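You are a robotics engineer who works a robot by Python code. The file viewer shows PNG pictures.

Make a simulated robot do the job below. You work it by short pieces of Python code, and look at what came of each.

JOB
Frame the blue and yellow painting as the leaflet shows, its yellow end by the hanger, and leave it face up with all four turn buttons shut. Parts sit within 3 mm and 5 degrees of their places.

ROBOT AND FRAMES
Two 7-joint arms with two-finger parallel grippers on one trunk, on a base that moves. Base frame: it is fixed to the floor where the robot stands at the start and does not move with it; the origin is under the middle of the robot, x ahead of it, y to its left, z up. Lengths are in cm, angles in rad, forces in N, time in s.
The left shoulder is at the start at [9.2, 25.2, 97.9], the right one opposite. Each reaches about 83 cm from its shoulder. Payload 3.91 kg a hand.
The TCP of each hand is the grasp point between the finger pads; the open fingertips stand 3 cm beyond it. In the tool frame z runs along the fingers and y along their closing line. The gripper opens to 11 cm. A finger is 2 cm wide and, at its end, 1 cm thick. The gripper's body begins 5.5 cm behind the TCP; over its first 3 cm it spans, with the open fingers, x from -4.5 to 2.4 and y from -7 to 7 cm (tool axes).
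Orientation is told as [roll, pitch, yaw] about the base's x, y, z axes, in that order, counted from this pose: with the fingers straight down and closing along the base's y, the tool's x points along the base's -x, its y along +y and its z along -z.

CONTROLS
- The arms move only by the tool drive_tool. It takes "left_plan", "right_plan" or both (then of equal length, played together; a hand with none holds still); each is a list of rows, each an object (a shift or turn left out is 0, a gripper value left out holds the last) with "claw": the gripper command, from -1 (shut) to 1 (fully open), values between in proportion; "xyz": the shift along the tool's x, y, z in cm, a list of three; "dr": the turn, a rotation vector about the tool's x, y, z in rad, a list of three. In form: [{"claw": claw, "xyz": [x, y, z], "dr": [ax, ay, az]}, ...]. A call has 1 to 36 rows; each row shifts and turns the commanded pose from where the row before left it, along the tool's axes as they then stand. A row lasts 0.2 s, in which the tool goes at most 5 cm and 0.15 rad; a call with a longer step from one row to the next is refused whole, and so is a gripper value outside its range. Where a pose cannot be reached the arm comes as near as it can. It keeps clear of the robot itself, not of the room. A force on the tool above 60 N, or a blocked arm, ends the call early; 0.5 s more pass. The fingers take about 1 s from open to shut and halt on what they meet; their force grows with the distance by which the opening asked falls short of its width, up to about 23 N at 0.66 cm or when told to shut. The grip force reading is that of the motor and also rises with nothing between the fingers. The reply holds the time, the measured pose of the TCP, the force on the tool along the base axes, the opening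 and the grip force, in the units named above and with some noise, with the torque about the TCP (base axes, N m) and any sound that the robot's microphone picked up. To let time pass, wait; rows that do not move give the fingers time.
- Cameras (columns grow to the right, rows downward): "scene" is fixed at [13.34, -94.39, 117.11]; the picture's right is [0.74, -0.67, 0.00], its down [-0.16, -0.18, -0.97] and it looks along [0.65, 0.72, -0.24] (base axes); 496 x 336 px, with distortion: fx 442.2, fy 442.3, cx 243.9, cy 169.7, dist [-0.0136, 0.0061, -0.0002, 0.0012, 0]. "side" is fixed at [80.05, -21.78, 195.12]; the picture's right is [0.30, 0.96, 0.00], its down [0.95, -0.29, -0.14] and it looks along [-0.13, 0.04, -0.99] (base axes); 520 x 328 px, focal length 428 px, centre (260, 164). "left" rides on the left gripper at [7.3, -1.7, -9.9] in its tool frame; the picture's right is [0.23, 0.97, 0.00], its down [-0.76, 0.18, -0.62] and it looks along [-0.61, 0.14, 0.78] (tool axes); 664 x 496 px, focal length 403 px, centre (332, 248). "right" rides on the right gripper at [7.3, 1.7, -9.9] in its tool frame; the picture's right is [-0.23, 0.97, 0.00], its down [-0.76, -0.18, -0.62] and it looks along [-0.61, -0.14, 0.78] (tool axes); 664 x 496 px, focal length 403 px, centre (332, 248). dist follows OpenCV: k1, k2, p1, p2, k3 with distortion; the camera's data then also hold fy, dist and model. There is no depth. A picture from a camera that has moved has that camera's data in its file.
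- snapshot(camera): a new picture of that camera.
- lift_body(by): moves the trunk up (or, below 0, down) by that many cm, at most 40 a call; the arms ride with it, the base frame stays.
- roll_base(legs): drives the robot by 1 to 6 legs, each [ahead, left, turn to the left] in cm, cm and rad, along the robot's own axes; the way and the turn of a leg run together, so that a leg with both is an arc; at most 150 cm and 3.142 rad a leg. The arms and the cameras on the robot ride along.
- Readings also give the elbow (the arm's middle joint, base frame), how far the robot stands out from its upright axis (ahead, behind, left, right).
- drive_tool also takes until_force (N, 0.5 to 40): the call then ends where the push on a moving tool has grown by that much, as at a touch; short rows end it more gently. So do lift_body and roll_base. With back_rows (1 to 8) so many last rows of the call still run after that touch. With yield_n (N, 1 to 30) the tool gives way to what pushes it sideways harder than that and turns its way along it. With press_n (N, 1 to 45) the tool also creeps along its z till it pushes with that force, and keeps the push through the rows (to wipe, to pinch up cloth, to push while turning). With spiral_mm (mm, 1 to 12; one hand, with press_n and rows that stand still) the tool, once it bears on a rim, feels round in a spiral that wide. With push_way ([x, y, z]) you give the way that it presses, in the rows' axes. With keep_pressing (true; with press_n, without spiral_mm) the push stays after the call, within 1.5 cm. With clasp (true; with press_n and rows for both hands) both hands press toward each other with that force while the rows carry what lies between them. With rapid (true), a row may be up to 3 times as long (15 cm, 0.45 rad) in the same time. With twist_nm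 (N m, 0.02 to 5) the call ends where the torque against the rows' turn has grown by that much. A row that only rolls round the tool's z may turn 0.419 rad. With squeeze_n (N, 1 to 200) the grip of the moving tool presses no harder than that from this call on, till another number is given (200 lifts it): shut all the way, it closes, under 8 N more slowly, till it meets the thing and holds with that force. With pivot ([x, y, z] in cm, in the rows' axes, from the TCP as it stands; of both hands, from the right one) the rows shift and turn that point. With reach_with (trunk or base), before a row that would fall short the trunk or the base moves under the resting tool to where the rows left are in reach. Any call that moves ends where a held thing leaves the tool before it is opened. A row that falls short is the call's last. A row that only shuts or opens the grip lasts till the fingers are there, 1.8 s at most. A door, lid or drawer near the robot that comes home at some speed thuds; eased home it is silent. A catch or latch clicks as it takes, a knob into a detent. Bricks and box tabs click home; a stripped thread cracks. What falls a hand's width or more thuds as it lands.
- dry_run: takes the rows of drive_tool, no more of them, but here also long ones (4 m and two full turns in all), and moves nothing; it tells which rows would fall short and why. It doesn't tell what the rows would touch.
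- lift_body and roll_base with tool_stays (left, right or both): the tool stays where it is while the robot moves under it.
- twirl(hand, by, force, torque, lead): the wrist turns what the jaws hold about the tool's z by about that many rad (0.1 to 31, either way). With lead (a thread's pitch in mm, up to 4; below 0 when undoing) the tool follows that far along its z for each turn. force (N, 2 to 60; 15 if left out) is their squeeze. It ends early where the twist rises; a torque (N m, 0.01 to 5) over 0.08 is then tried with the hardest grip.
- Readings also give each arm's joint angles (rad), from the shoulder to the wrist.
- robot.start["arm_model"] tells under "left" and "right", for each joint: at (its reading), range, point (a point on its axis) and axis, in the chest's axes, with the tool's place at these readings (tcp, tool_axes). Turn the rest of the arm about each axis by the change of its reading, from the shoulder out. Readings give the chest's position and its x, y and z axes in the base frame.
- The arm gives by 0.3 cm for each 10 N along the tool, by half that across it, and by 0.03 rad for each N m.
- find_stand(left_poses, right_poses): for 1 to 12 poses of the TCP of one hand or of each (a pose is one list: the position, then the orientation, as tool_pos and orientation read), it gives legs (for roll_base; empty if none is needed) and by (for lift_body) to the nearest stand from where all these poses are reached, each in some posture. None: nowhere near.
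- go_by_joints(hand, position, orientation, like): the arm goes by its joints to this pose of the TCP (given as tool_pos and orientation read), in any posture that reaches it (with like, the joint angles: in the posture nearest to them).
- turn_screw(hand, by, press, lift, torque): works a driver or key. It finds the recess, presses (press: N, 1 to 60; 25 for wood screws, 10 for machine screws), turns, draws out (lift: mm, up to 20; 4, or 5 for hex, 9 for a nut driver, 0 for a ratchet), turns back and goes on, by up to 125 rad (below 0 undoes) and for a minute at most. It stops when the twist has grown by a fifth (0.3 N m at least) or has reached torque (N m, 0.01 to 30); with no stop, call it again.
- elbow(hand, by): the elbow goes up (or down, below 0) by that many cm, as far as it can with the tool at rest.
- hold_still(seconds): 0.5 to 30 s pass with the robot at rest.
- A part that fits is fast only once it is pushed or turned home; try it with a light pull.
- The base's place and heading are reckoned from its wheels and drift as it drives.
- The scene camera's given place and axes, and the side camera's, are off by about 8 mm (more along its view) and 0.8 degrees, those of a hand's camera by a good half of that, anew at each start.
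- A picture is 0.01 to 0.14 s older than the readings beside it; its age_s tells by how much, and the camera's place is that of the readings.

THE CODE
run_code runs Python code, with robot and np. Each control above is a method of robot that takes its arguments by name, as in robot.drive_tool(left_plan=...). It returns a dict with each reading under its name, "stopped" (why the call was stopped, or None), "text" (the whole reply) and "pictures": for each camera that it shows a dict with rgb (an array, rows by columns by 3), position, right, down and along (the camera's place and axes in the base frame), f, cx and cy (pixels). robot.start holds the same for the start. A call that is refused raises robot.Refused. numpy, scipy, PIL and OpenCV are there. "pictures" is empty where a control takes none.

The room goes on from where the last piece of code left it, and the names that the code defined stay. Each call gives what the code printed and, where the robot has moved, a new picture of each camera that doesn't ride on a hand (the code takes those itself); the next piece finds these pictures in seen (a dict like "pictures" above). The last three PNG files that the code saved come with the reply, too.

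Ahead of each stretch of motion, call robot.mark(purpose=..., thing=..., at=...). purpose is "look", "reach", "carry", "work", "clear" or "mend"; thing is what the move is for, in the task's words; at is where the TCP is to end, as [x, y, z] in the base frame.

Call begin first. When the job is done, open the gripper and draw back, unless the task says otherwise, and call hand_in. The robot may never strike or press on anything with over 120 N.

Request:
begin()

```text
The code runs in /workdir/runs/start0.
t: 0.0
left_tool_pos: [48.95, 14.66, 109.57]
left_orientation: [-0.001, -0.002, 0.0]
left_contact_force: [-0.7, -0.5, -0.8]
left_moment: [-0.01, 0.0, 0.02]
left_finger_gap: 10.97
left_grip_force: 0.1
left_joint angles: [2.758, 0.492, -1.398, 1.484, -1.091, 2.011, -1.998]
left_elbow: [35.4, 38.12, 114.3]
right_tool_pos: [38.24, -20.18, 108.32]
right_orientation: [-0.001, -0.001, -0.001]
right_contact_force: [0.1, 0.0, 0.9]
right_moment: [0.0, 0.0, 0.02]
right_finger_gap: 10.97
right_grip_force: 0.0
right_joint angles: [2.777, 0.764, -1.283, 1.922, -0.895, 2.011, -1.765]
right_elbow: [30.53, -46.05, 112.29]
trunk travel left (down, up): [-23.8, 27.6]
robot x, y, heading: [0.11, -0.06, 0.004]
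stands out: [53.8, 32.2, 45.6, 53.3]
chest position: [7.66, 0.03, 99.13]
chest axes: [[0.8002, 0.0, -0.5998], [0.0, 1.0, 0.0], [0.5998, 0.0, 0.8002]]
at 0 s; pictures: scene, side
```

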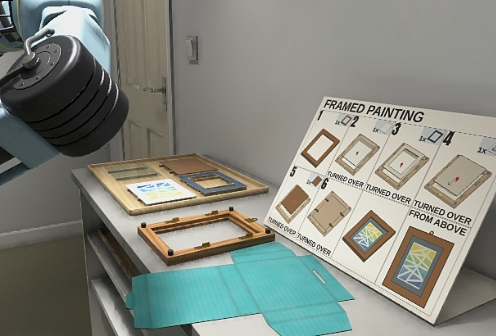

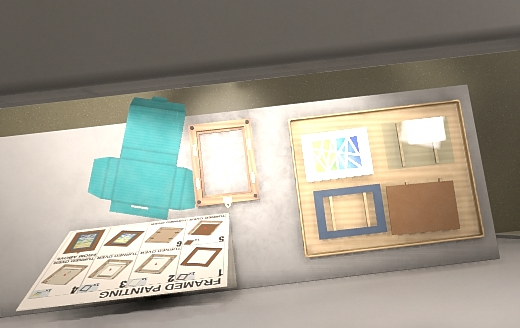

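```python
from PIL import Image
import cv2, os
print(robot.start.keys())
P=robot.start['pictures']
for k,v in P.items():
    print(k,{a:b for a,b in v.items() if a!='rgb'})
def save(p,name,scale=1,crop=None):
    im=Image.fromarray(p['rgb'] if isinstance(p,dict) else p)
    if crop: im=im.crop(crop)
    im=im.resize((int(im.width*scale),int(im.height*scale)),Image.BICUBIC)
    im.save(name)
save(P['scene'],'a.png',4,(250,80,496,336))
l=robot.snapshot(camera='left'); r=robot.snapshot(camera='right')
print(l.keys())
save(l['pictures']['left'],'b.png',1.5); save(r['pictures']['right'],'c.png',1.5)
print(robot.start['arm_model'])
```

```text
dict_keys(['stopped', 'text', 't', 'left_tool_pos', 'left_orientation', 'left_contact_force', 'left_moment', 'left_finger_gap', 'left_grip_force', 'left_joint angles', 'left_elbow', 'right_tool_pos', 'right_orientation', 'right_contact_force', 'right_moment', 'right_finger_gap', 'right_grip_force', 'right_joint angles', 'right_elbow', 'trunk travel left (down, up)', 'robot x, y, heading', 'stands out', 'chest position', 'chest axes', 'pictures', 'arm_model'])
scene {'position': array([ 13.34, -94.39, 117.11]), 'right': array([ 0.7431, -0.6692,  0.    ]), 'down': array([-0.1577, -0.1751, -0.9718]), 'along': array([ 0.6504,  0.7221, -0.2357]), 'f': 442.2, 'cx': 243.9, 'cy': 169.7, 'fy': 442.3, 'dist': array([-0.0136,  0.0061, -0.0002,  0.0012,  0.    ]), 'model': 'radial', 'age_s': 0.018}
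right {'position': array([ 31.02, -18.49, 118.17]), 'right': array([ 2.265e-01,  9.741e-01, -5.000e-04]), 'down': array([ 0.7616, -0.1768,  0.6234]), 'along': array([ 0.6071, -0.1416, -0.7819]), 'f': 402.8, 'cx': 332.0, 'cy': 248.0, 'age_s': 0.02}
left {'position': array([ 41.55,  13.03, 119.46]), 'right': array([-2.269e-01,  9.740e-01, -7.000e-04]), 'down': array([0.7609, 0.1777, 0.6241]), 'along': array([ 0.6079,  0.1411, -0.7813]), 'f': 402.8, 'cx': 332.0, 'cy': 248.0, 'age_s': 0.022}
side {'position': array([ 80.05, -21.78, 195.12]), 'right': array([0.2962, 0.9551, 0.    ]), 'down': array([ 0.9464, -0.2935, -0.135 ]), 'along': array([-0.1289,  0.04  , -0.9909]), 'f': 427.8, 'cx': 260.0, 'cy': 164.0, 'age_s': 0.035}
dict_keys(['stopped', 'text', 'taken', 'pictures'])
{'left': {'at': [2.7571, 0.49288, -1.39836, 1.4837, -1.09066, 2.00992, -1.9991], 'range': [[-1.15192, 2.96706], [-0.40143, 2.56563], [-2.56563, 2.56563], [0.03491, 2.51327], [-2.86234, 2.86234], [-2.00713, 2.00713], [-3.00197, 3.00197]], 'point': [[2.0, 18.2, 0.0], [2.0, 25.2, 0.0], [5.3, 29.92, 8.15], [13.05, 38.35, 28.67], [14.47, 31.89, 36.54], [15.4, 14.69, 48.36], [18.71, 14.69, 43.96]], 'axis': [[0.0, -1.0, 0.0], [-0.927, 0.0, 0.3751], [-0.3305, -0.4732, -0.8166], [0.9437, -0.1512, -0.2943], [-0.0445, 0.8234, -0.5657], [0.7267, 0.4153, 0.5472], [-0.6015, 0.0, 0.7989]], 'slides': [False, False, False, False, False, False, False], 'tcp': [26.83, 14.69, 33.18], 'tool_axes': [[-0.7989, 0.0, -0.6015], [0.0, 1.0, 0.0], [0.6015, 0.0, -0.7989]]}, 'right': {'at': [2.77752, 0.76411, -1.28317, 1.92196, -0.89448, 2.00992, -1.7647], 'range': [[-1.15192, 2.96706], [-0.40143, 2.56563], [-2.56563, 2.56563], [0.03491, 2.51327], [-2.86234, 2.86234], [-2.00713, 2.00713], [-3.00197, 3.00197]], 'point': [[2.0, -18.2, 0.0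], [2.0, -25.2, 0.0], [4.57, -32.11, 6.74], [10.47, -46.15, 24.62], [10.03, -38.65, 31.63], [7.62, -20.1, 40.93], [10.92, -20.1, 36.53]], 'axis': [[0.0, -1.0, 0.0], [0.9344, 0.0, -0.3561], [0.2571, -0.6919, 0.6747], [-0.966, -0.2048, 0.1581], [-0.1155, 0.8881, 0.4449], [-0.7852, 0.1927, -0.5886], [0.5998, 0.0001, -0.8001]], 'slides': [False, False, False, False, False, False, False], 'tcp': [19.01, -20.1, 25.73], 'tool_axes': [[-0.8001, 0.0, -0.5998], [-0.0001, 1.0, 0.0], [0.5998, 0.0001, -0.8001]]}}
at 0 s; pictures: a.png, b.png, c.png
```

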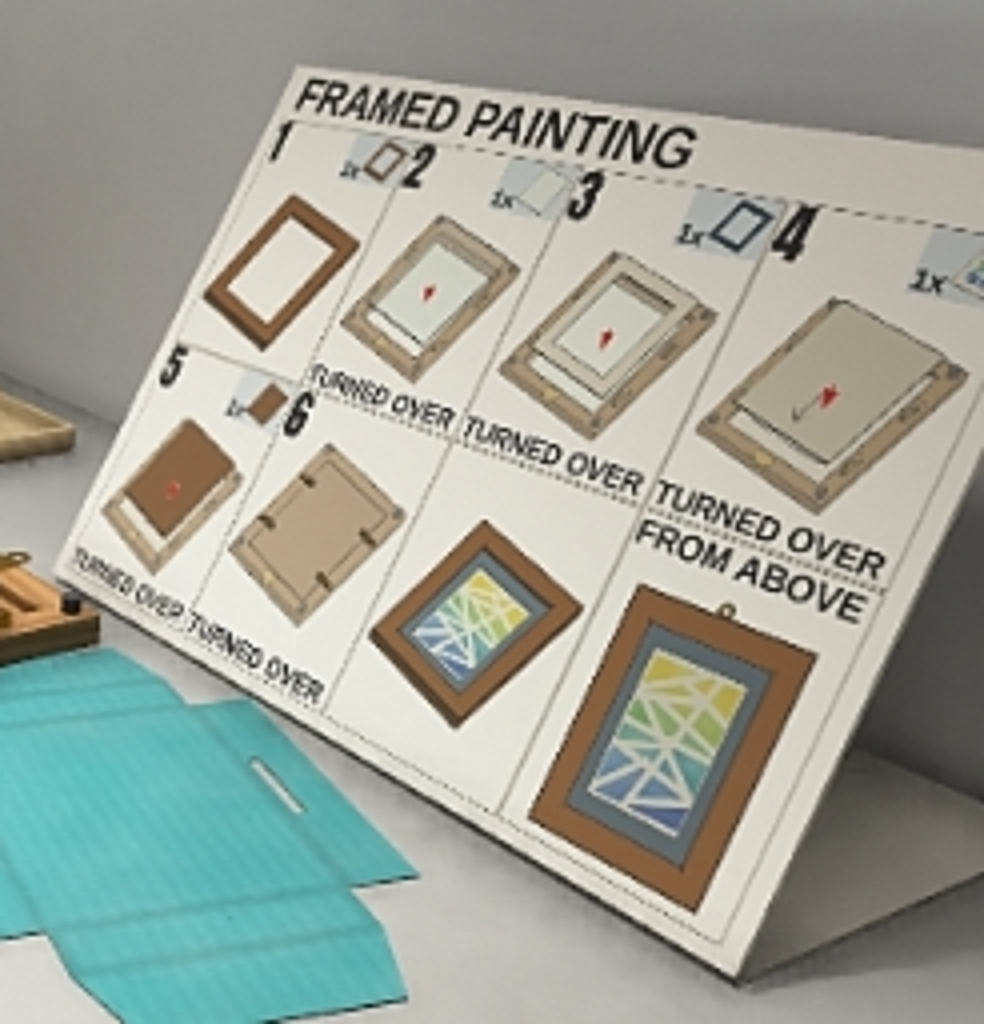

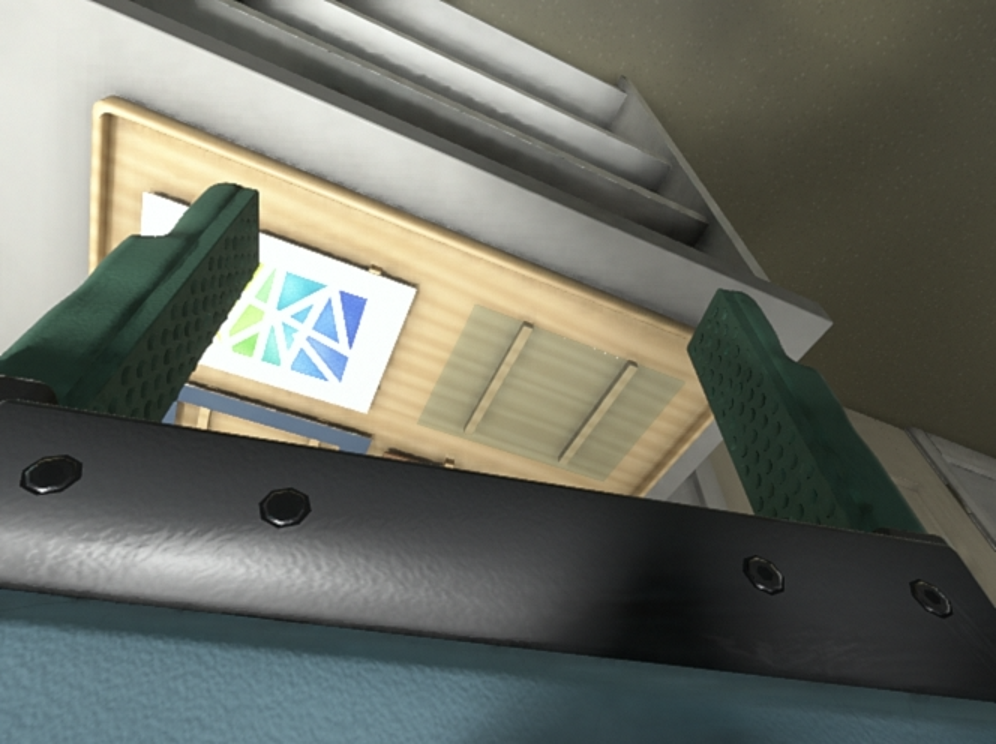

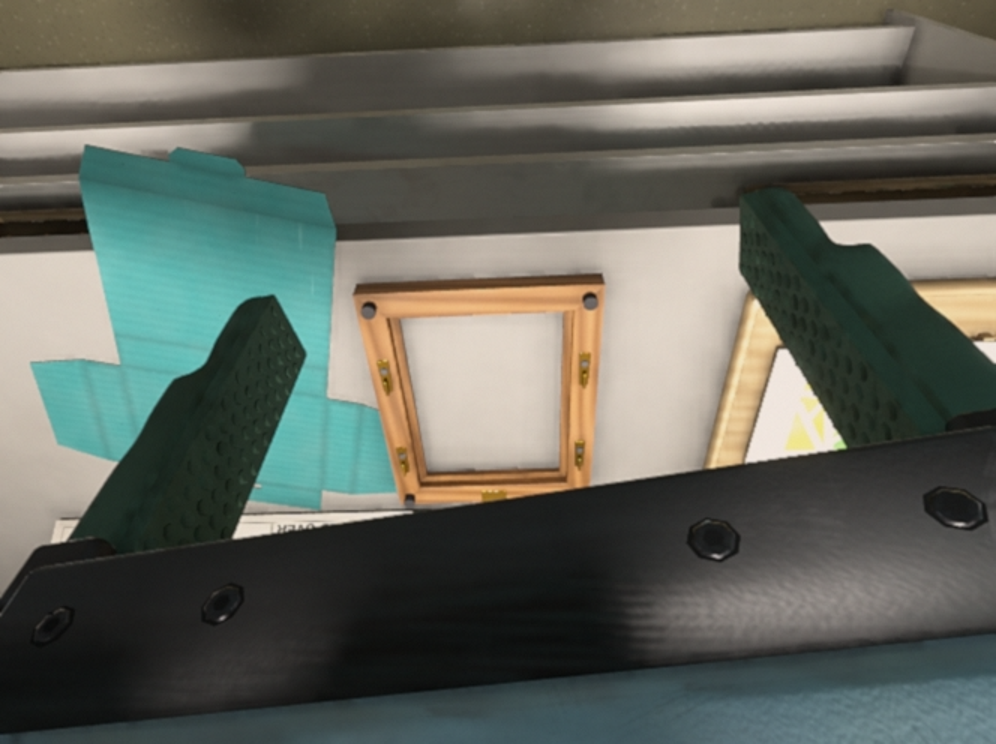

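```python
def avg(cam,n=6):
    ps=[robot.snapshot(camera=cam)['pictures'][cam] for i in range(n)]
    p=dict(ps[-1]); p['rgb']=np.mean([q['rgb'].astype(float) for q in ps],0).round().astype(np.uint8)
    return p
S0=avg('scene'); T0=avg('side'); L0=avg('left'); R0=avg('right')
save(S0,'a.png',6,(80,140,290,280))
save(T0,'b.png',4,(170,85,500,270))
save(R0,'c.png',5,(220,170,420,350))
```

```text
at 0 s; pictures: a.png, b.png, c.png
```

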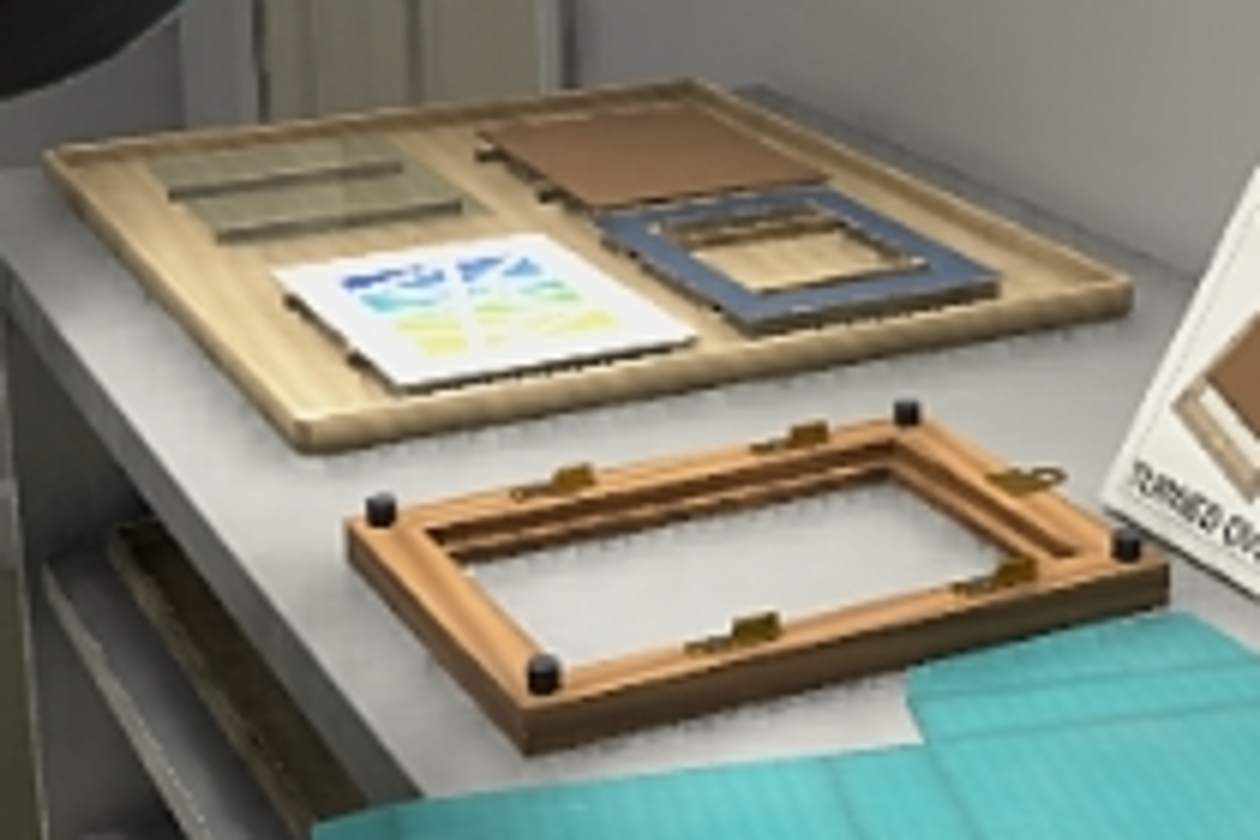

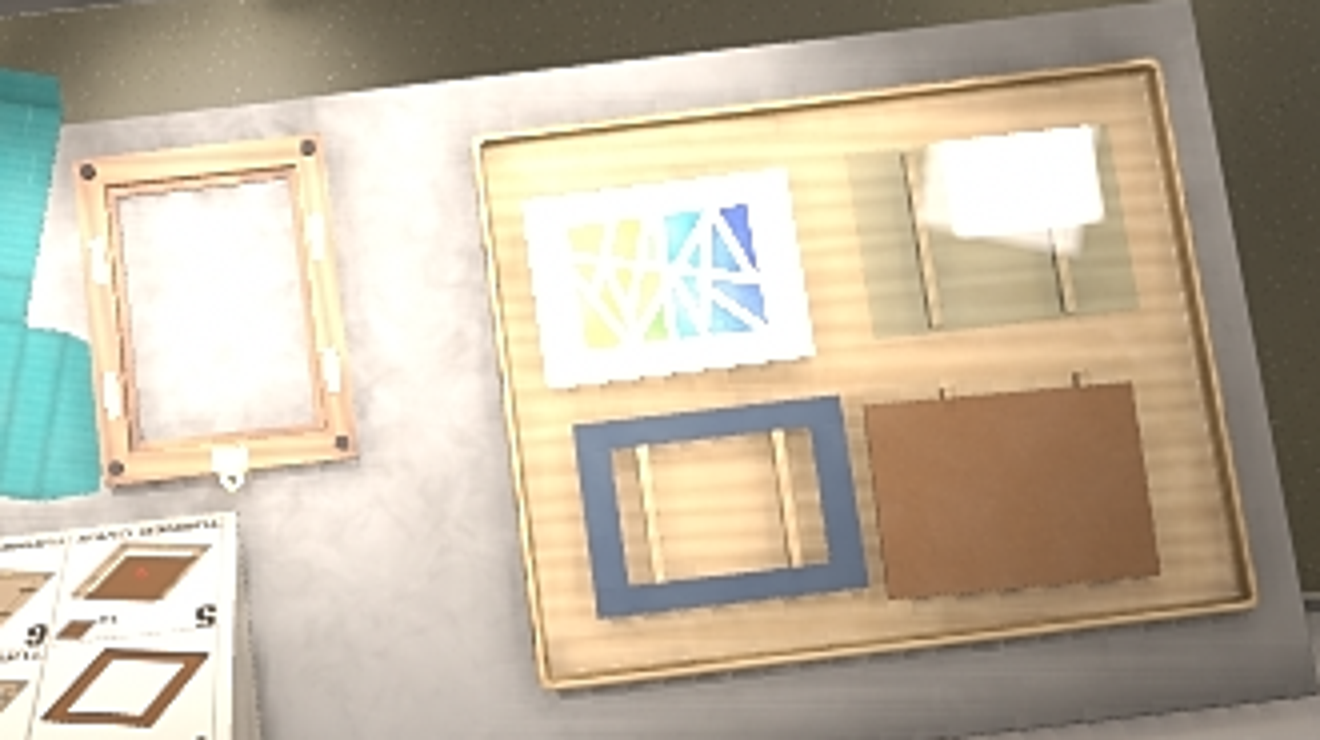

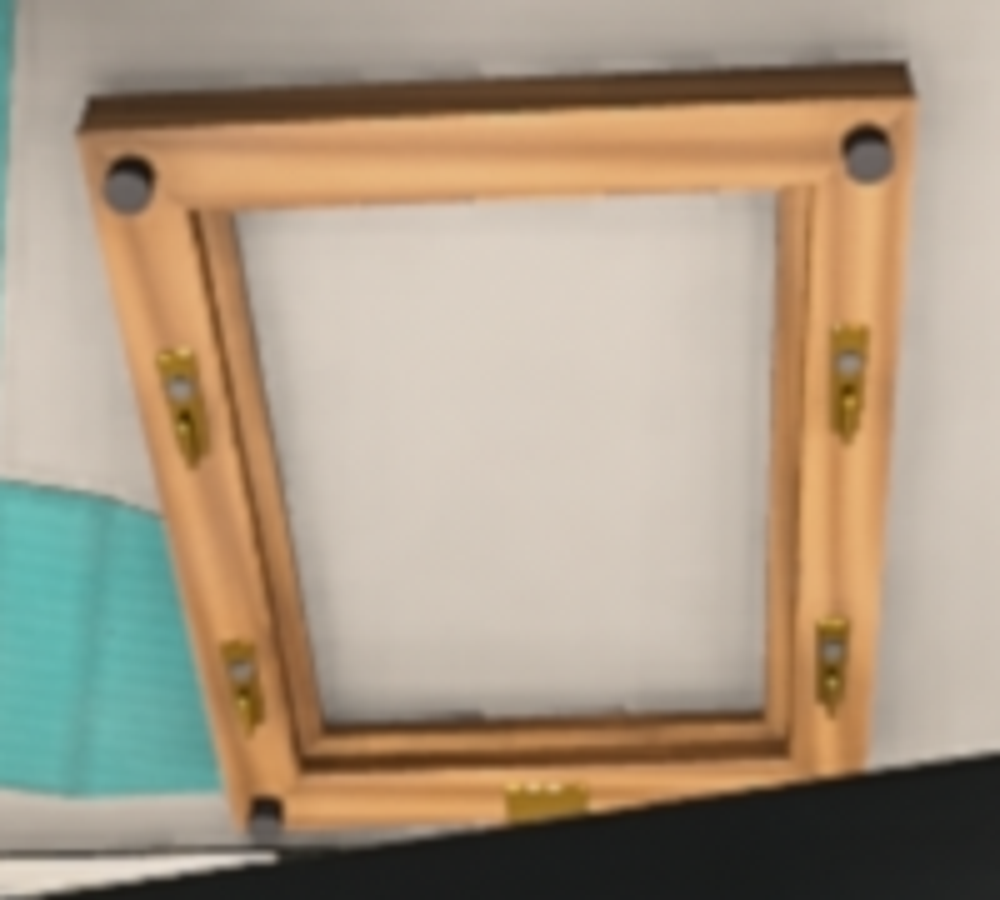

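```python
def ray(p,u,v):
    x=(u-p['cx'])/p['f']; y=(v-p['cy'])/p.get('fy',p['f'])
    if 'dist' in p:
        K=np.array([[p['f'],0,p['cx']],[0,p['fy'],p['cy']],[0,0,1]])
        x,y=cv2.undistortPoints(np.array([[[u,v]]],float),K,np.array(p['dist']))[0,0]
    d=np.array(p['along'])+x*np.array(p['right'])+y*np.array(p['down'])
    return np.array(p['position'],float),d/np.linalg.norm(d)
def onz(p,u,v,z):
    o,d=ray(p,u,v); return o+d*(z-o[2])/d[2]
def tri(obs):
    A=np.zeros((3,3));b=np.zeros(3);rs=[]
    for p,u,v in obs:
        o,d=ray(p,u,v);M=np.eye(3)-np.outer(d,d);A+=M;b+=M@o;rs.append((o,M))
    x=np.linalg.solve(A,b)
    return x,[round(float(np.linalg.norm(M@(x-o))),2) for o,M in rs]
def proj(p,X):
    X=np.atleast_2d(X)-np.array(p['position'])
    z=X@p['along'];x=X@p['right']/z;y=X@p['down']/z
    if 'dist' in p:
        k1,k2,p1,p2,k3=p['dist'];r2=x*x+y*y;s=1+k1*r2+k2*r2*r2
        x,y=x*s+2*p1*x*y+p2*(r2+2*x*x),y*s+p1*(r2+2*y*y)+2*p2*x*y
    return np.stack([p['cx']+p['f']*x,p['cy']+p.get('fy',p['f'])*y],1)
np.set_printoptions(precision=2,suppress=True,linewidth=150)
s=lambda u,v:(S0,80+u/6,140+v/6)
t=lambda u,v:(T0,170+u/4,85+v/4)
r=lambda u,v:(R0,220+u/5,170+v/5)
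l=lambda u,v:(L0,u/1.5,v/1.5)
pts={
'foot near-right':[s(543,662),t(87,172),r(128,190)],
'foot near-left':[s(380,500),t(308,147),r(868,160)],
'foot far-right':[s(1127,535),t(115,468),r(265,824)],
'foot far-left':[s(907,403),t(342,442)],
'frame top near right':[s(527,714),t(75,160),r(78,133)],
'frame top near left':[s(346,520),t(319,133),r(917,97)],
'frame bot near right':[s(527,757),r(90,99)],
'paint near yellow':[s(400,387),t(523,200),l(143,192),(R0,776/1.5,348/1.5)],
'paint near blue':[s(270,270),t(787,168),l(416,288)],
'paint far blue':[s(540,233),t(815,355),l(367,413)],
'paint far yel':[s(697,338),t(548,389)],
'mat near right':[s(750,322),t(573,425)],
'mat near left':[s(597,217),t(839,395),l(372,437)],
'mat far left':[s(830,186),t(868,586)],
'mat far right':[s(1000,276),t(598,619)],
'back near right':[s(592,207),t(864,406)],
'back near left':[s(474,131),t(1131,381)],
'back far left':[s(700,106),t(1160,574)],
'back far right':[s(830,176),t(890,600)],
'glass near right':[t(846,153),l(474,305)],
'glass near left':[t(1108,125),l(685,379),s(140,160)],
'glass far right':[t(874,338),l(417,422)],
'glass far left':[t(1140,308),l(606,479)],
'tray near right':[s(300,425),t(476,138),l(103,102)],
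}
for k,o in pts.items():
    print(k,*tri(o))
save(T0,'a.png',6,(10,200,245,320))
Image.open('a.png').rotate(180).save('a.png')
save(L0,'b.png',3,(40,50,500,340))
```

```text
foot near-right [ 51.22 -31.92  84.6 ] [0.93, 0.25, 0.86]
foot near-left [ 53.96 -17.46  84.78] [1.07, 0.19, 1.03]
foot far-right [ 70.89 -35.82  84.36] [1.38, 0.67, 0.89]
foot far-left [ 73.92 -21.47  85.51] [0.92, 0.92]
frame top near right [ 50.08 -32.66  83.7 ] [0.92, 0.4, 0.73]
frame top near left [ 53.16 -16.39  84.03] [1.08, 0.16, 0.99]
frame bot near right [ 50.11 -32.92  82.36] [0.78, 0.78]
paint near yellow [61.33 -4.99 83.76] [1.65, 0.33, 0.69, 0.97]
paint near blue [64.69 12.21 84.54] [1.54, 0.31, 1.46]
paint far blue [77.24  9.91 84.28] [1.75, 0.5, 1.44]
paint far yel [74.47 -7.61 84.81] [0.77, 0.77]
mat near right [77.36 -6.97 84.79] [1.05, 1.05]
mat near left [80.36 10.45 84.2 ] [2.18, 0.71, 1.72]
mat far left [92.8   7.31 85.6 ] [1.36, 1.36]
mat far right [89.49 -9.38 84.96] [1.05, 1.05]
back near right [81.69 11.16 85.7 ] [0.94, 0.94]
back near left [85.27 27.81 86.2 ] [0.98, 0.98]
back far left [97.53 24.86 86.29] [1.43, 1.43]
back far right [93.9   8.42 85.72] [1.2, 1.2]
glass near right [64.51 16.83 83.  ] [0.27, 0.27]
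glass near left [68.12 33.16 85.12] [0.31, 1.91, 1.81]
glass far right [76.85 14.52 82.87] [0.24, 0.24]
glass far left [80.25 32.26 82.54] [0.14, 0.14]
tray near right [56.55 -6.57 84.17] [1.14, 0.15, 1.09]
at 0 s; pictures: a.png, b.png
```

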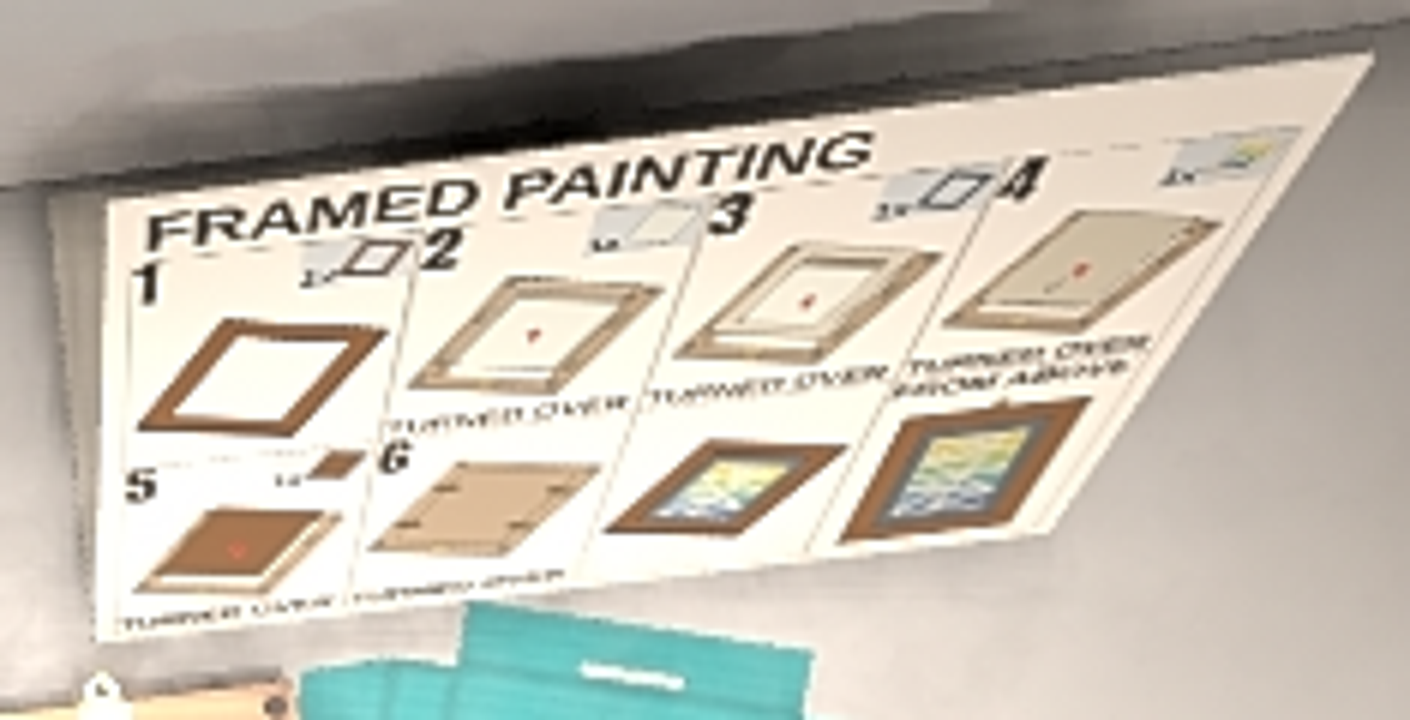

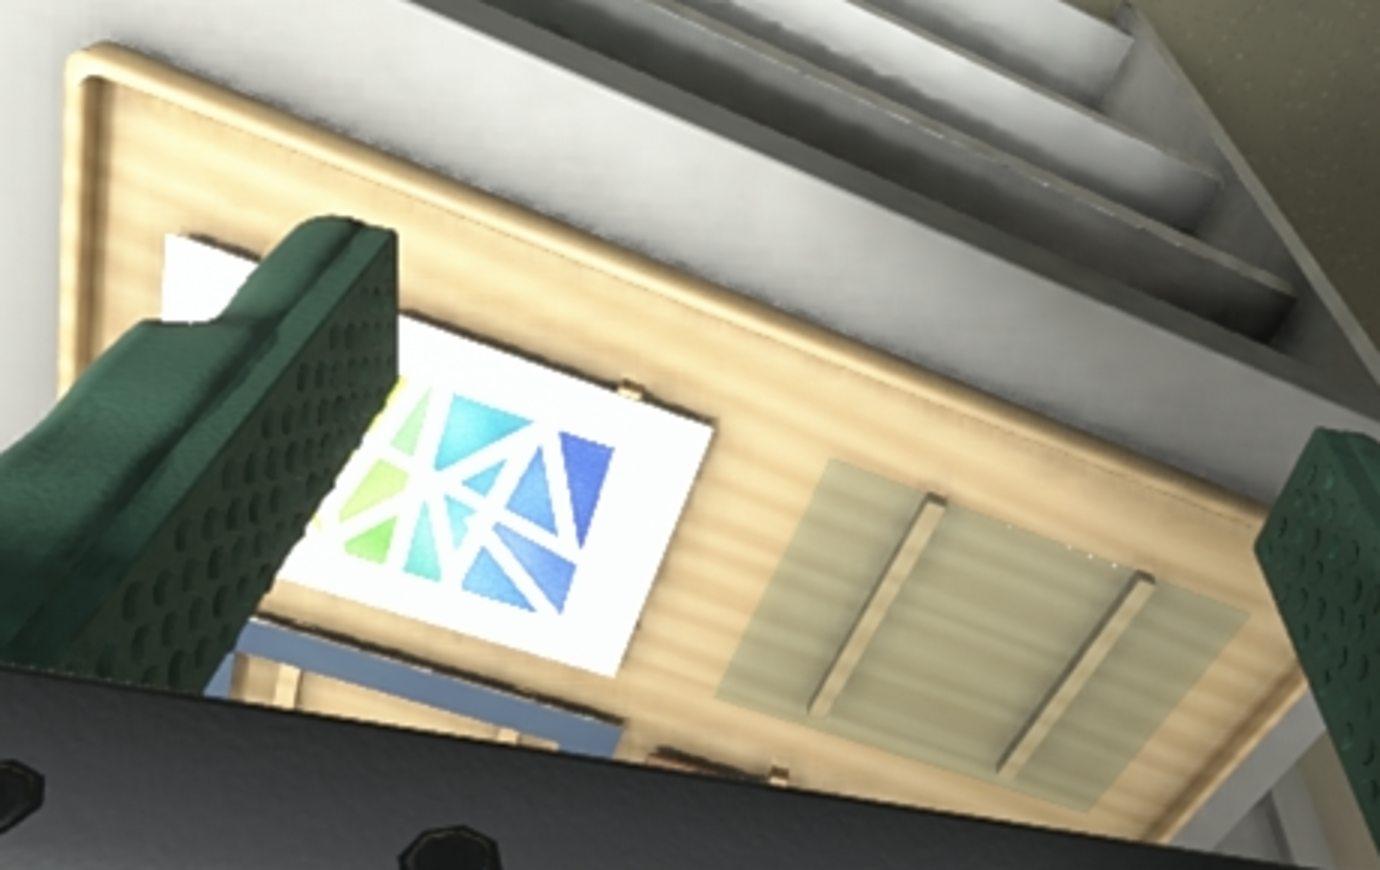

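```python
g=lambda p,ga=0.6:(255*(p['rgb']/255.)**ga).astype(np.uint8)
save(g(T0),'a.png',2.5); save(g(S0),'b.png',2.5); save(g(L0),'c.png',2)
import inspect
print([m for m in dir(robot) if not m.startswith('_')])
```

```text
['Refused', 'start']
at 0 s; pictures: a.png, b.png, c.png
```

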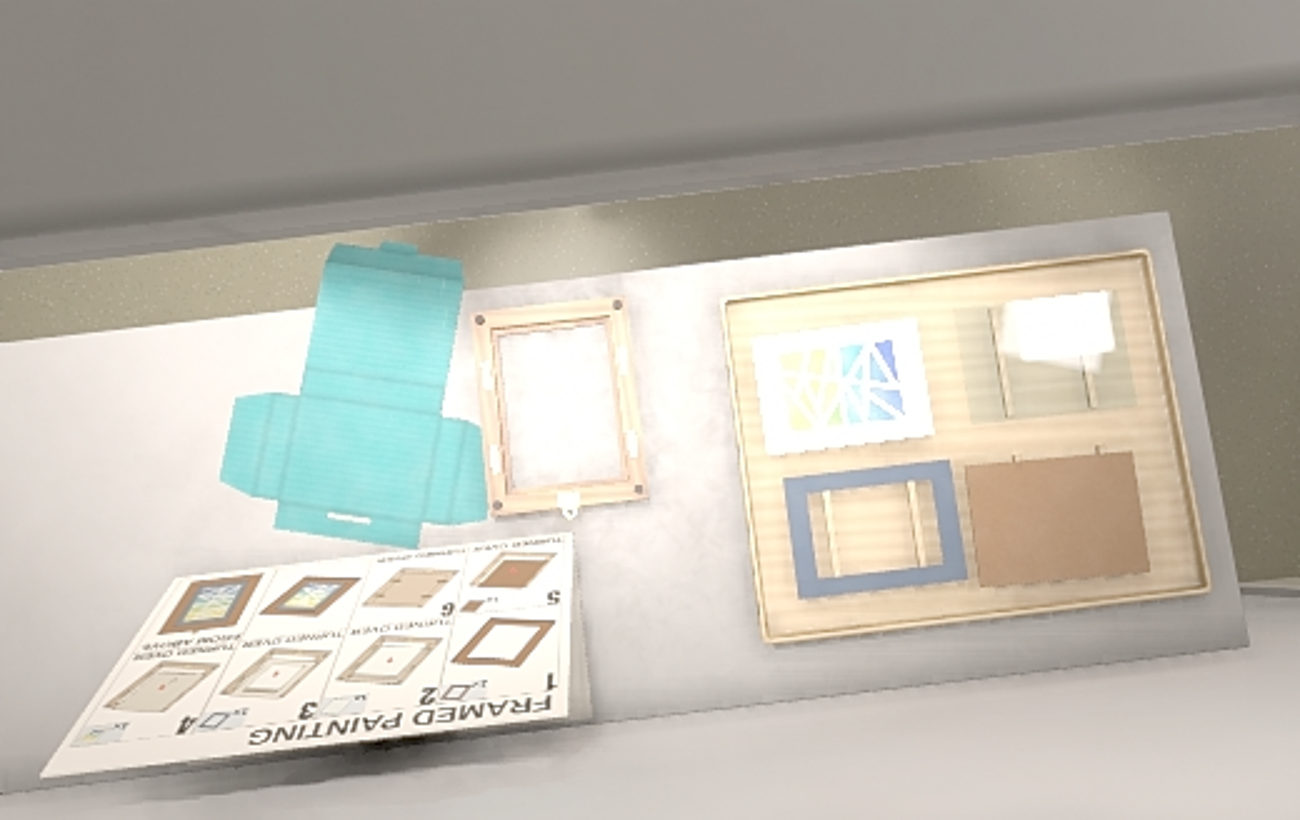

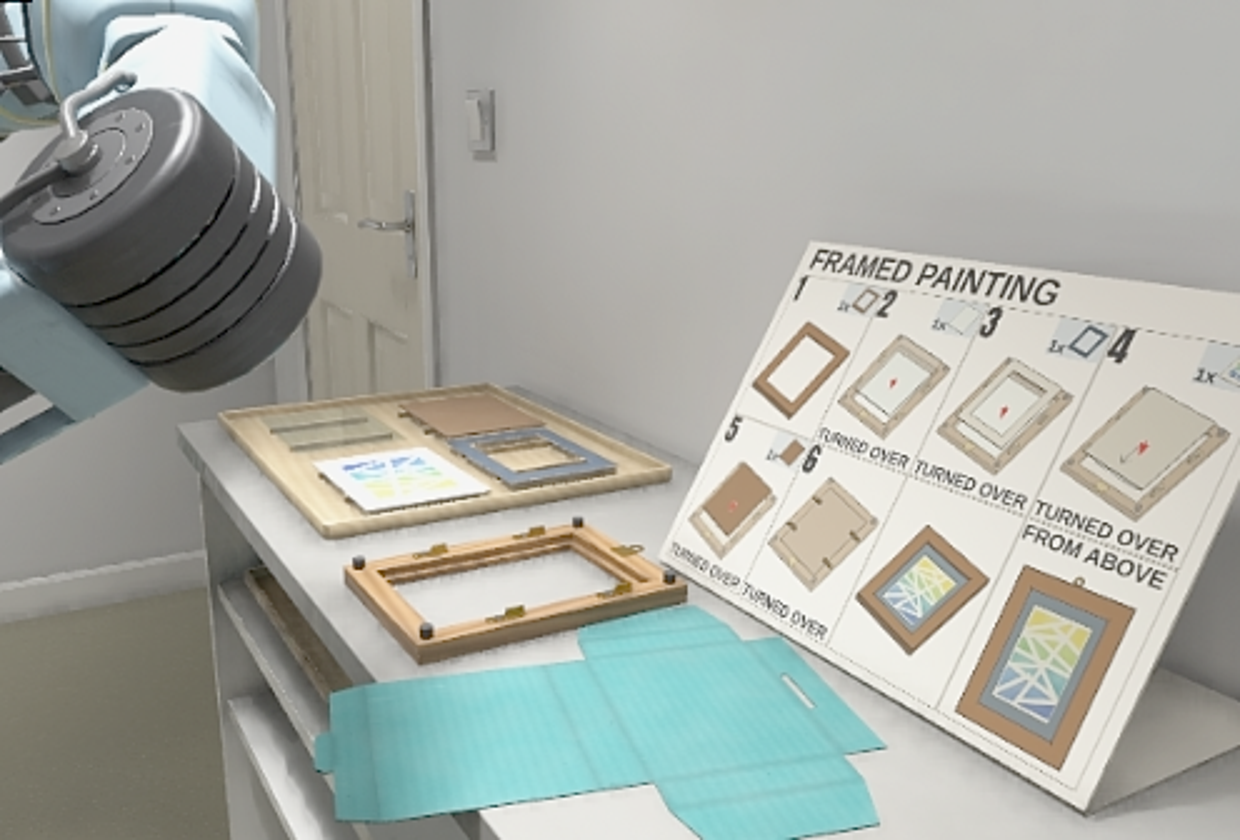

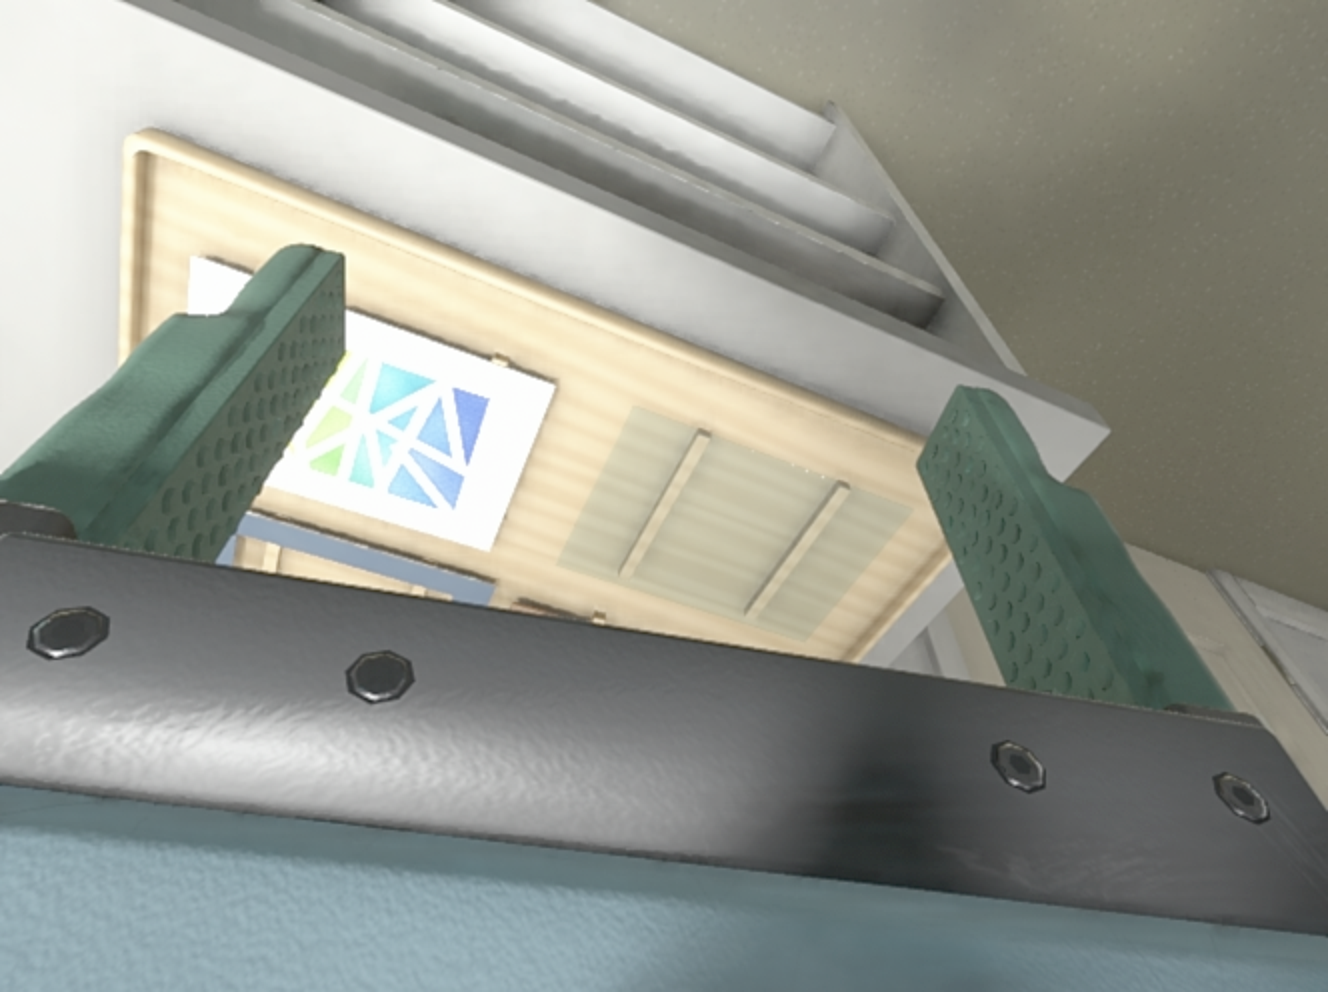

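```python
from scipy.spatial.transform import Rotation as Rot
from scipy.optimize import least_squares
R_0=np.diag([-1.,1,-1])
def ori2R(o): return Rot.from_euler('xyz',o).as_matrix()@R_0
def R2ori(R): return Rot.from_matrix(R@R_0).as_euler('xyz')
def adj(p,d):
    q=dict(p);M=Rot.from_rotvec(d[3:]).as_matrix()
    q['position']=np.array(p['position'])+d[:3]
    for k in('right','down','along'): q[k]=M@np.array(p[k])
    return q
cams=[S0,T0,L0,R0]; idx={id(c):i for i,c in enumerate(cams)}
pts['table near left']=[(S0,178/2.5,424/2.5),(T0,1168/2.5,212/2.5),(L0,1111/2,430/2)]
names=list(pts)
X0=np.array([tri(pts[k])[0] for k in names])
groups=[[i for i,k in enumerate(names) if k.startswith(g_)] for g_ in['foot','frame top','paint','mat','back','glass',('frame bot','table')]]
plates=sum(groups[2:6],[])
def res(x):
    D=x[:24].reshape(4,6);X=x[24:].reshape(-1,3);cs=[adj(c,d) for c,d in zip(cams,D)];r_=[]
    for i,k in enumerate(names):
        for p,u,v in pts[k]: r_+=list((proj(cs[idx[id(p)]],X[i])[0]-[u,v])/0.6)
    for i in range(4):
        k=1 if i<2 else .55
        r_+=list(D[i,:3]/(.6*k))+list(D[i,3:]/(0.009*k))
    for g_ in groups: r_+=list((X[g_,2]-X[g_,2].mean())/0.03)
    r_+=list((X[plates,2]-X[plates,2].mean())/0.15)
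    return np.array(r_)
sol=least_squares(res,np.r_[np.zeros(24),X0.ravel()],loss='soft_l1')
D=sol.x[:24].reshape(4,6);X=sol.x[24:].reshape(-1,3)
print(sol.cost);print(D*[1,1,1,57.3,57.3,57.3])
Sc,Tc,Lc,Rc=[adj(c,d) for c,d in zip(cams,D)]
zt=X[groups[-1],2].mean()
e1=onz(Tc,0,343/2.5,zt);e2=onz(Tc,1168/2.5,212/2.5,zt)
TA=np.arctan2(-(e2-e1)[0],(e2-e1)[1]);print('table angle',TA,zt)
RT=Rot.from_euler('z',TA).as_matrix()
toT=lambda p:np.asarray(p)@RT
toB=lambda p:np.asarray(p)@RT.T
for k,x in zip(names,X): print(k,x,toT(x))
print('table far',toT(onz(Tc,1249/2.5,646/2.5,zt)),'leaflet',toT(onz(Tc,571/2.5,534/2.5,zt)),'teal',toT(onz(Tc,487/2.5,520/2.5,zt)),toT(onz(Tc,478/2.5,422/2.5,zt)),toT(onz(Tc,463/2.5,262/2.5,zt)),toT(onz(Tc,400/2.5,242/2.5,zt)))
print('leaflet top',toT(tri([(Tc,577/2.5,717/2.5),(Sc,812/2.5,242/2.5)])[0]))
for u,v in[(470,135),(1165,55),(1260,610),(540,695)]: print('tray',toT(onz(Tc,170+u/4,85+v/4,zt+1.7)))
# finger outline in tool frame
st=robot.start
Rl=ori2R(st['left_orientation']);pl=np.array(st['left_tool_pos'])
def tool_pt(u,v,ax,val):
    o,d=ray(Lc,u/2,v/2);o=Rl.T@(o-pl);d=Rl.T@d
    return o+d*(val-o[ax])/d[ax]
for uv in[(344,257),(346,352),(322,252),(215,562),(125,552)]: print('inner-',tool_pt(*uv,1,-5.49))
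for uv in[(957,387),(916,462),(1005,685),(1130,700)]: print('inner+',tool_pt(*uv,1,5.49))
for uv in[(305,244),(280,250),(228,312),(180,314),(100,380),(0,480),(990,390),(1050,478),(1088,493),(1230,708)]: print('outer',tool_pt(*uv,0,0.8))
```

```text
21.156995724937673
[[ 1.2   0.71 -0.4  -0.9   0.47  1.42]
 [ 0.01 -0.39  0.46 -0.06  0.12  0.15]
 [-0.08  0.16 -0.03  0.1  -0.07 -0.21]
 [-0.1  -0.22  0.02 -0.06 -0.11 -0.15]]
table angle -0.18379892817106142 81.71913055917054
foot near-right [ 50.62 -32.34  83.92] [ 55.67 -22.54  83.92]
foot near-left [ 53.3  -17.7   83.91] [55.64 -7.66 83.91]
foot far-right [ 70.17 -35.99  83.91] [ 75.56 -22.55  83.91]
foot far-left [ 72.89 -21.4   83.91] [75.57 -7.72 83.91]
frame top near right [ 49.54 -33.15  83.08] [ 54.76 -23.54  83.08]
frame top near left [ 52.58 -16.54  83.08] [54.71 -6.65 83.08]
frame bot near right [ 49.54 -33.16  81.72] [ 54.77 -23.55  81.72]
paint near yellow [60.86 -5.09 82.9 ] [60.77  6.12 82.9 ]
paint near blue [63.96 12.52 82.9 ] [60.6 24.  82.9]
paint far blue [76.54 10.26 82.91] [73.38 24.07 82.91]
paint far yel [73.34 -7.29 82.9 ] [73.44  6.23 82.9 ]
mat near right [76.28 -6.58 82.86] [76.19  7.47 82.86]
mat near left [79.44 10.91 82.86] [76.1  25.24 82.86]
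mat far left [91.92  8.53 82.87] [88.82 25.19 82.87]
mat far right [88.58 -8.78 82.87] [88.69  7.56 82.87]
back near right [80.64 12.26 82.94] [77.04 26.79 82.94]
back near left [84.25 29.66 82.94] [77.41 44.56 82.94]
back far left [96.76 26.93 82.94] [90.2  44.16 82.94]
back far right [93.07  9.67 82.94] [89.74 26.51 82.94]
glass near right [64.37 16.72 82.94] [60.23 28.2  82.94]
glass near left [67.43 34.18 82.94] [60.05 45.93 82.94]
glass far right [76.62 14.38 82.94] [72.71 28.14 82.94]
glass far left [79.86 31.99 82.94] [72.67 46.04 82.94]
tray near right [55.82 -6.65 82.83] [56.1   3.66 82.83]
table near left [60.67 43.42 81.72] [51.72 53.77 81.72]
table far [98.95 53.63 81.72] leaflet [ 79.35 -15.36  81.72] teal [ 76.87 -24.05  81.72] [ 66.33 -24.03  81.72] [ 48.54 -24.04  81.72] [ 45.49 -30.71  81.72]
leaflet top [ 94.74 -14.63 107.88]
tray [56.04  3.17 83.42]
tray [55.92 50.47 83.42]
tray [93.07 49.98 83.42]
tray [93.1   3.1  83.42]
inner- [ 1.12 -5.49  3.15]
inner- [-0.71 -5.49  3.16]
inner- [ 1.64 -5.49  2.09]
inner- [-0.75 -5.49 -2.32]
inner- [ 0.95 -5.49 -3.94]
inner+ [1.2  5.49 2.9 ]
inner+ [-0.58  5.49  2.95]
inner+ [-0.66  5.49 -2.44]
inner+ [ 1.2   5.49 -4.08]
outer [ 0.8  -6.41  4.  ]
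outer [ 0.8  -6.69  3.57]
outer [ 0.8  -6.6   1.22]
outer [ 0.8  -7.13  0.91]
outer [ 0.8  -7.24 -1.  ]
outer [ 0.8  -7.19 -3.06]
outer [0.8  6.7  3.89]
outer [0.8  6.83 1.05]
outer [0.8  7.44 0.81]
outer [ 0.8   7.42 -3.59]
at 0 s; pictures: none, as the robot has not moved
```

```python
AM=robot.start['arm_model']
def fk(h,q,cp,cR,allp=False):
    m=AM[h];R=np.eye(3);t=np.zeros(3);ps=[]
    for i in range(7):
        a=np.array(m['axis'][i]);a=a/np.linalg.norm(a);p=np.array(m['point'][i])
        ps.append(cp+cR@(R@p+t))
        Ri=Rot.from_rotvec(a*(q[i]-m['at'][i])).as_matrix()
        t=t+R@(p-Ri@p);R=R@Ri
    P=cp+cR@(R@np.array(m['tcp'])+t);RR=cR@R@np.array(m['tool_axes']).T
    return (P,RR,np.array(ps)) if allp else (P,RR)
cp0=np.array(st['chest position']);cR0=np.array(st['chest axes']).T
for h in('left','right'): print(fk(h,st[h+'_joint angles'],cp0,cR0,True))
def ik(h,P,R,cp,cR,q0,w=0.02):
    rg=np.array(AM[h]['range'])
    q0=np.clip(q0,rg[:,0]+.011,rg[:,1]-.011)
    def f(q):
        p,r_=fk(h,q,cp,cR);return np.r_[(p-P)/10,Rot.from_matrix(r_@R.T).as_rotvec()*2,w*(q-q0)]
    s_=least_squares(f,q0,bounds=(rg[:,0]+.01,rg[:,1]-.01));return s_.x,np.linalg.norm(s_.fun[:6])
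def Rzx(z,x):  # table-frame directions -> base rotation
    z=np.array(z,float);z/=np.linalg.norm(z);x=np.array(x,float);x-=z*(x@z);x/=np.linalg.norm(x)
    return RT@np.c_[x,np.cross(z,x),z]
def scoopR(th,side=-1,yaw=0):
    th=np.radians(th);return Rot.from_euler('z',yaw).as_matrix()@Rzx([0,-np.cos(th),-np.sin(th)],[side,0,0])
pose=lambda p,R:[float(a) for a in np.r_[toB(p),R2ori(R)]]
LP=[pose([66.4,44.5,89],scoopR(25)),pose([83.7,43,89],scoopR(25)),pose([82.4,24,89],scoopR(25)),pose([67,22.5,89],scoopR(25,1)),pose([64,-2,90],scoopR(25)),pose([64,-2,90],scoopR(25,1))]
Rp=Rzx([.4,.3,-1],[-1,0,0])
RP=[pose([66.4,28.5,86],Rp),pose([83,27,86],Rp),pose([82,8,86],Rp),pose([67,7,86],Rp),pose([64,-18,92],Rzx([0,0,-1],[-1,0,0]))]
print(robot.find_stand(left_poses=LP,right_poses=RP))
print(robot.find_stand(left_poses=LP))
print(robot.find_stand(right_poses=RP))
print(robot.find_stand(right_poses=[pose([65,-22,85],Rzx([0,0,-1],[-1,0,0])),pose([57,-10,85],Rzx([0,0,-1],[0,1,0]))]))
```

```text
(array([ 49.  ,  14.7 , 109.63]), array([[-1., -0.,  0.],
       [-0.,  1.,  0.],
       [-0.,  0., -1.]]), array([[  9.26,  18.23,  97.93],
       [  9.26,  25.23,  97.93],
       [ 16.79,  29.94, 102.48],
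       [ 35.29,  38.35, 114.27],
       [ 41.14,  31.88, 119.72],
       [ 48.94,  14.67, 128.63],
       [ 48.96,  14.68, 123.12]]))
(array([ 38.31, -20.09, 108.3 ]), array([[-1., -0., -0.],
       [-0.,  1., -0.],
       [ 0., -0., -1.]]), array([[  9.26, -18.17,  97.93],
       [  9.26, -25.17,  97.93],
       [ 15.36, -32.08, 101.78],
       [ 30.81, -46.12, 112.54],
       [ 34.67, -38.62, 118.41],
       [ 38.32, -20.07, 127.3 ],
       [ 38.32, -20.07, 121.8 ]]))
{'stopped': None, 'text': 'legs: [[22.5, 22.5, 0.0], [0.0, 0.0, -0.262]]\nby: -10.0', 'legs': [[22.5, 22.5, 0.0], [0.0, 0.0, -0.262]], 'by': -10.0, 'pictures': {}}
{'stopped': None, 'text': 'legs: [[22.5, 15.0, 0.0], [0.0, 0.0, -0.524]]\nby: 0.0', 'legs': [[22.5, 15.0, 0.0], [0.0, 0.0, -0.524]], 'by': 0.0, 'pictures': {}}
{'stopped': None, 'text': 'legs: [[22.5, 15.0, 0.0]]\nby: 0.0', 'legs': [[22.5, 15.0, 0.0]], 'by': 0.0, 'pictures': {}}
{'stopped': None, 'text': 'legs: []\nby: 0.0', 'legs': [], 'by': 0.0, 'pictures': {}}
at 0 s; pictures: scene, side
```

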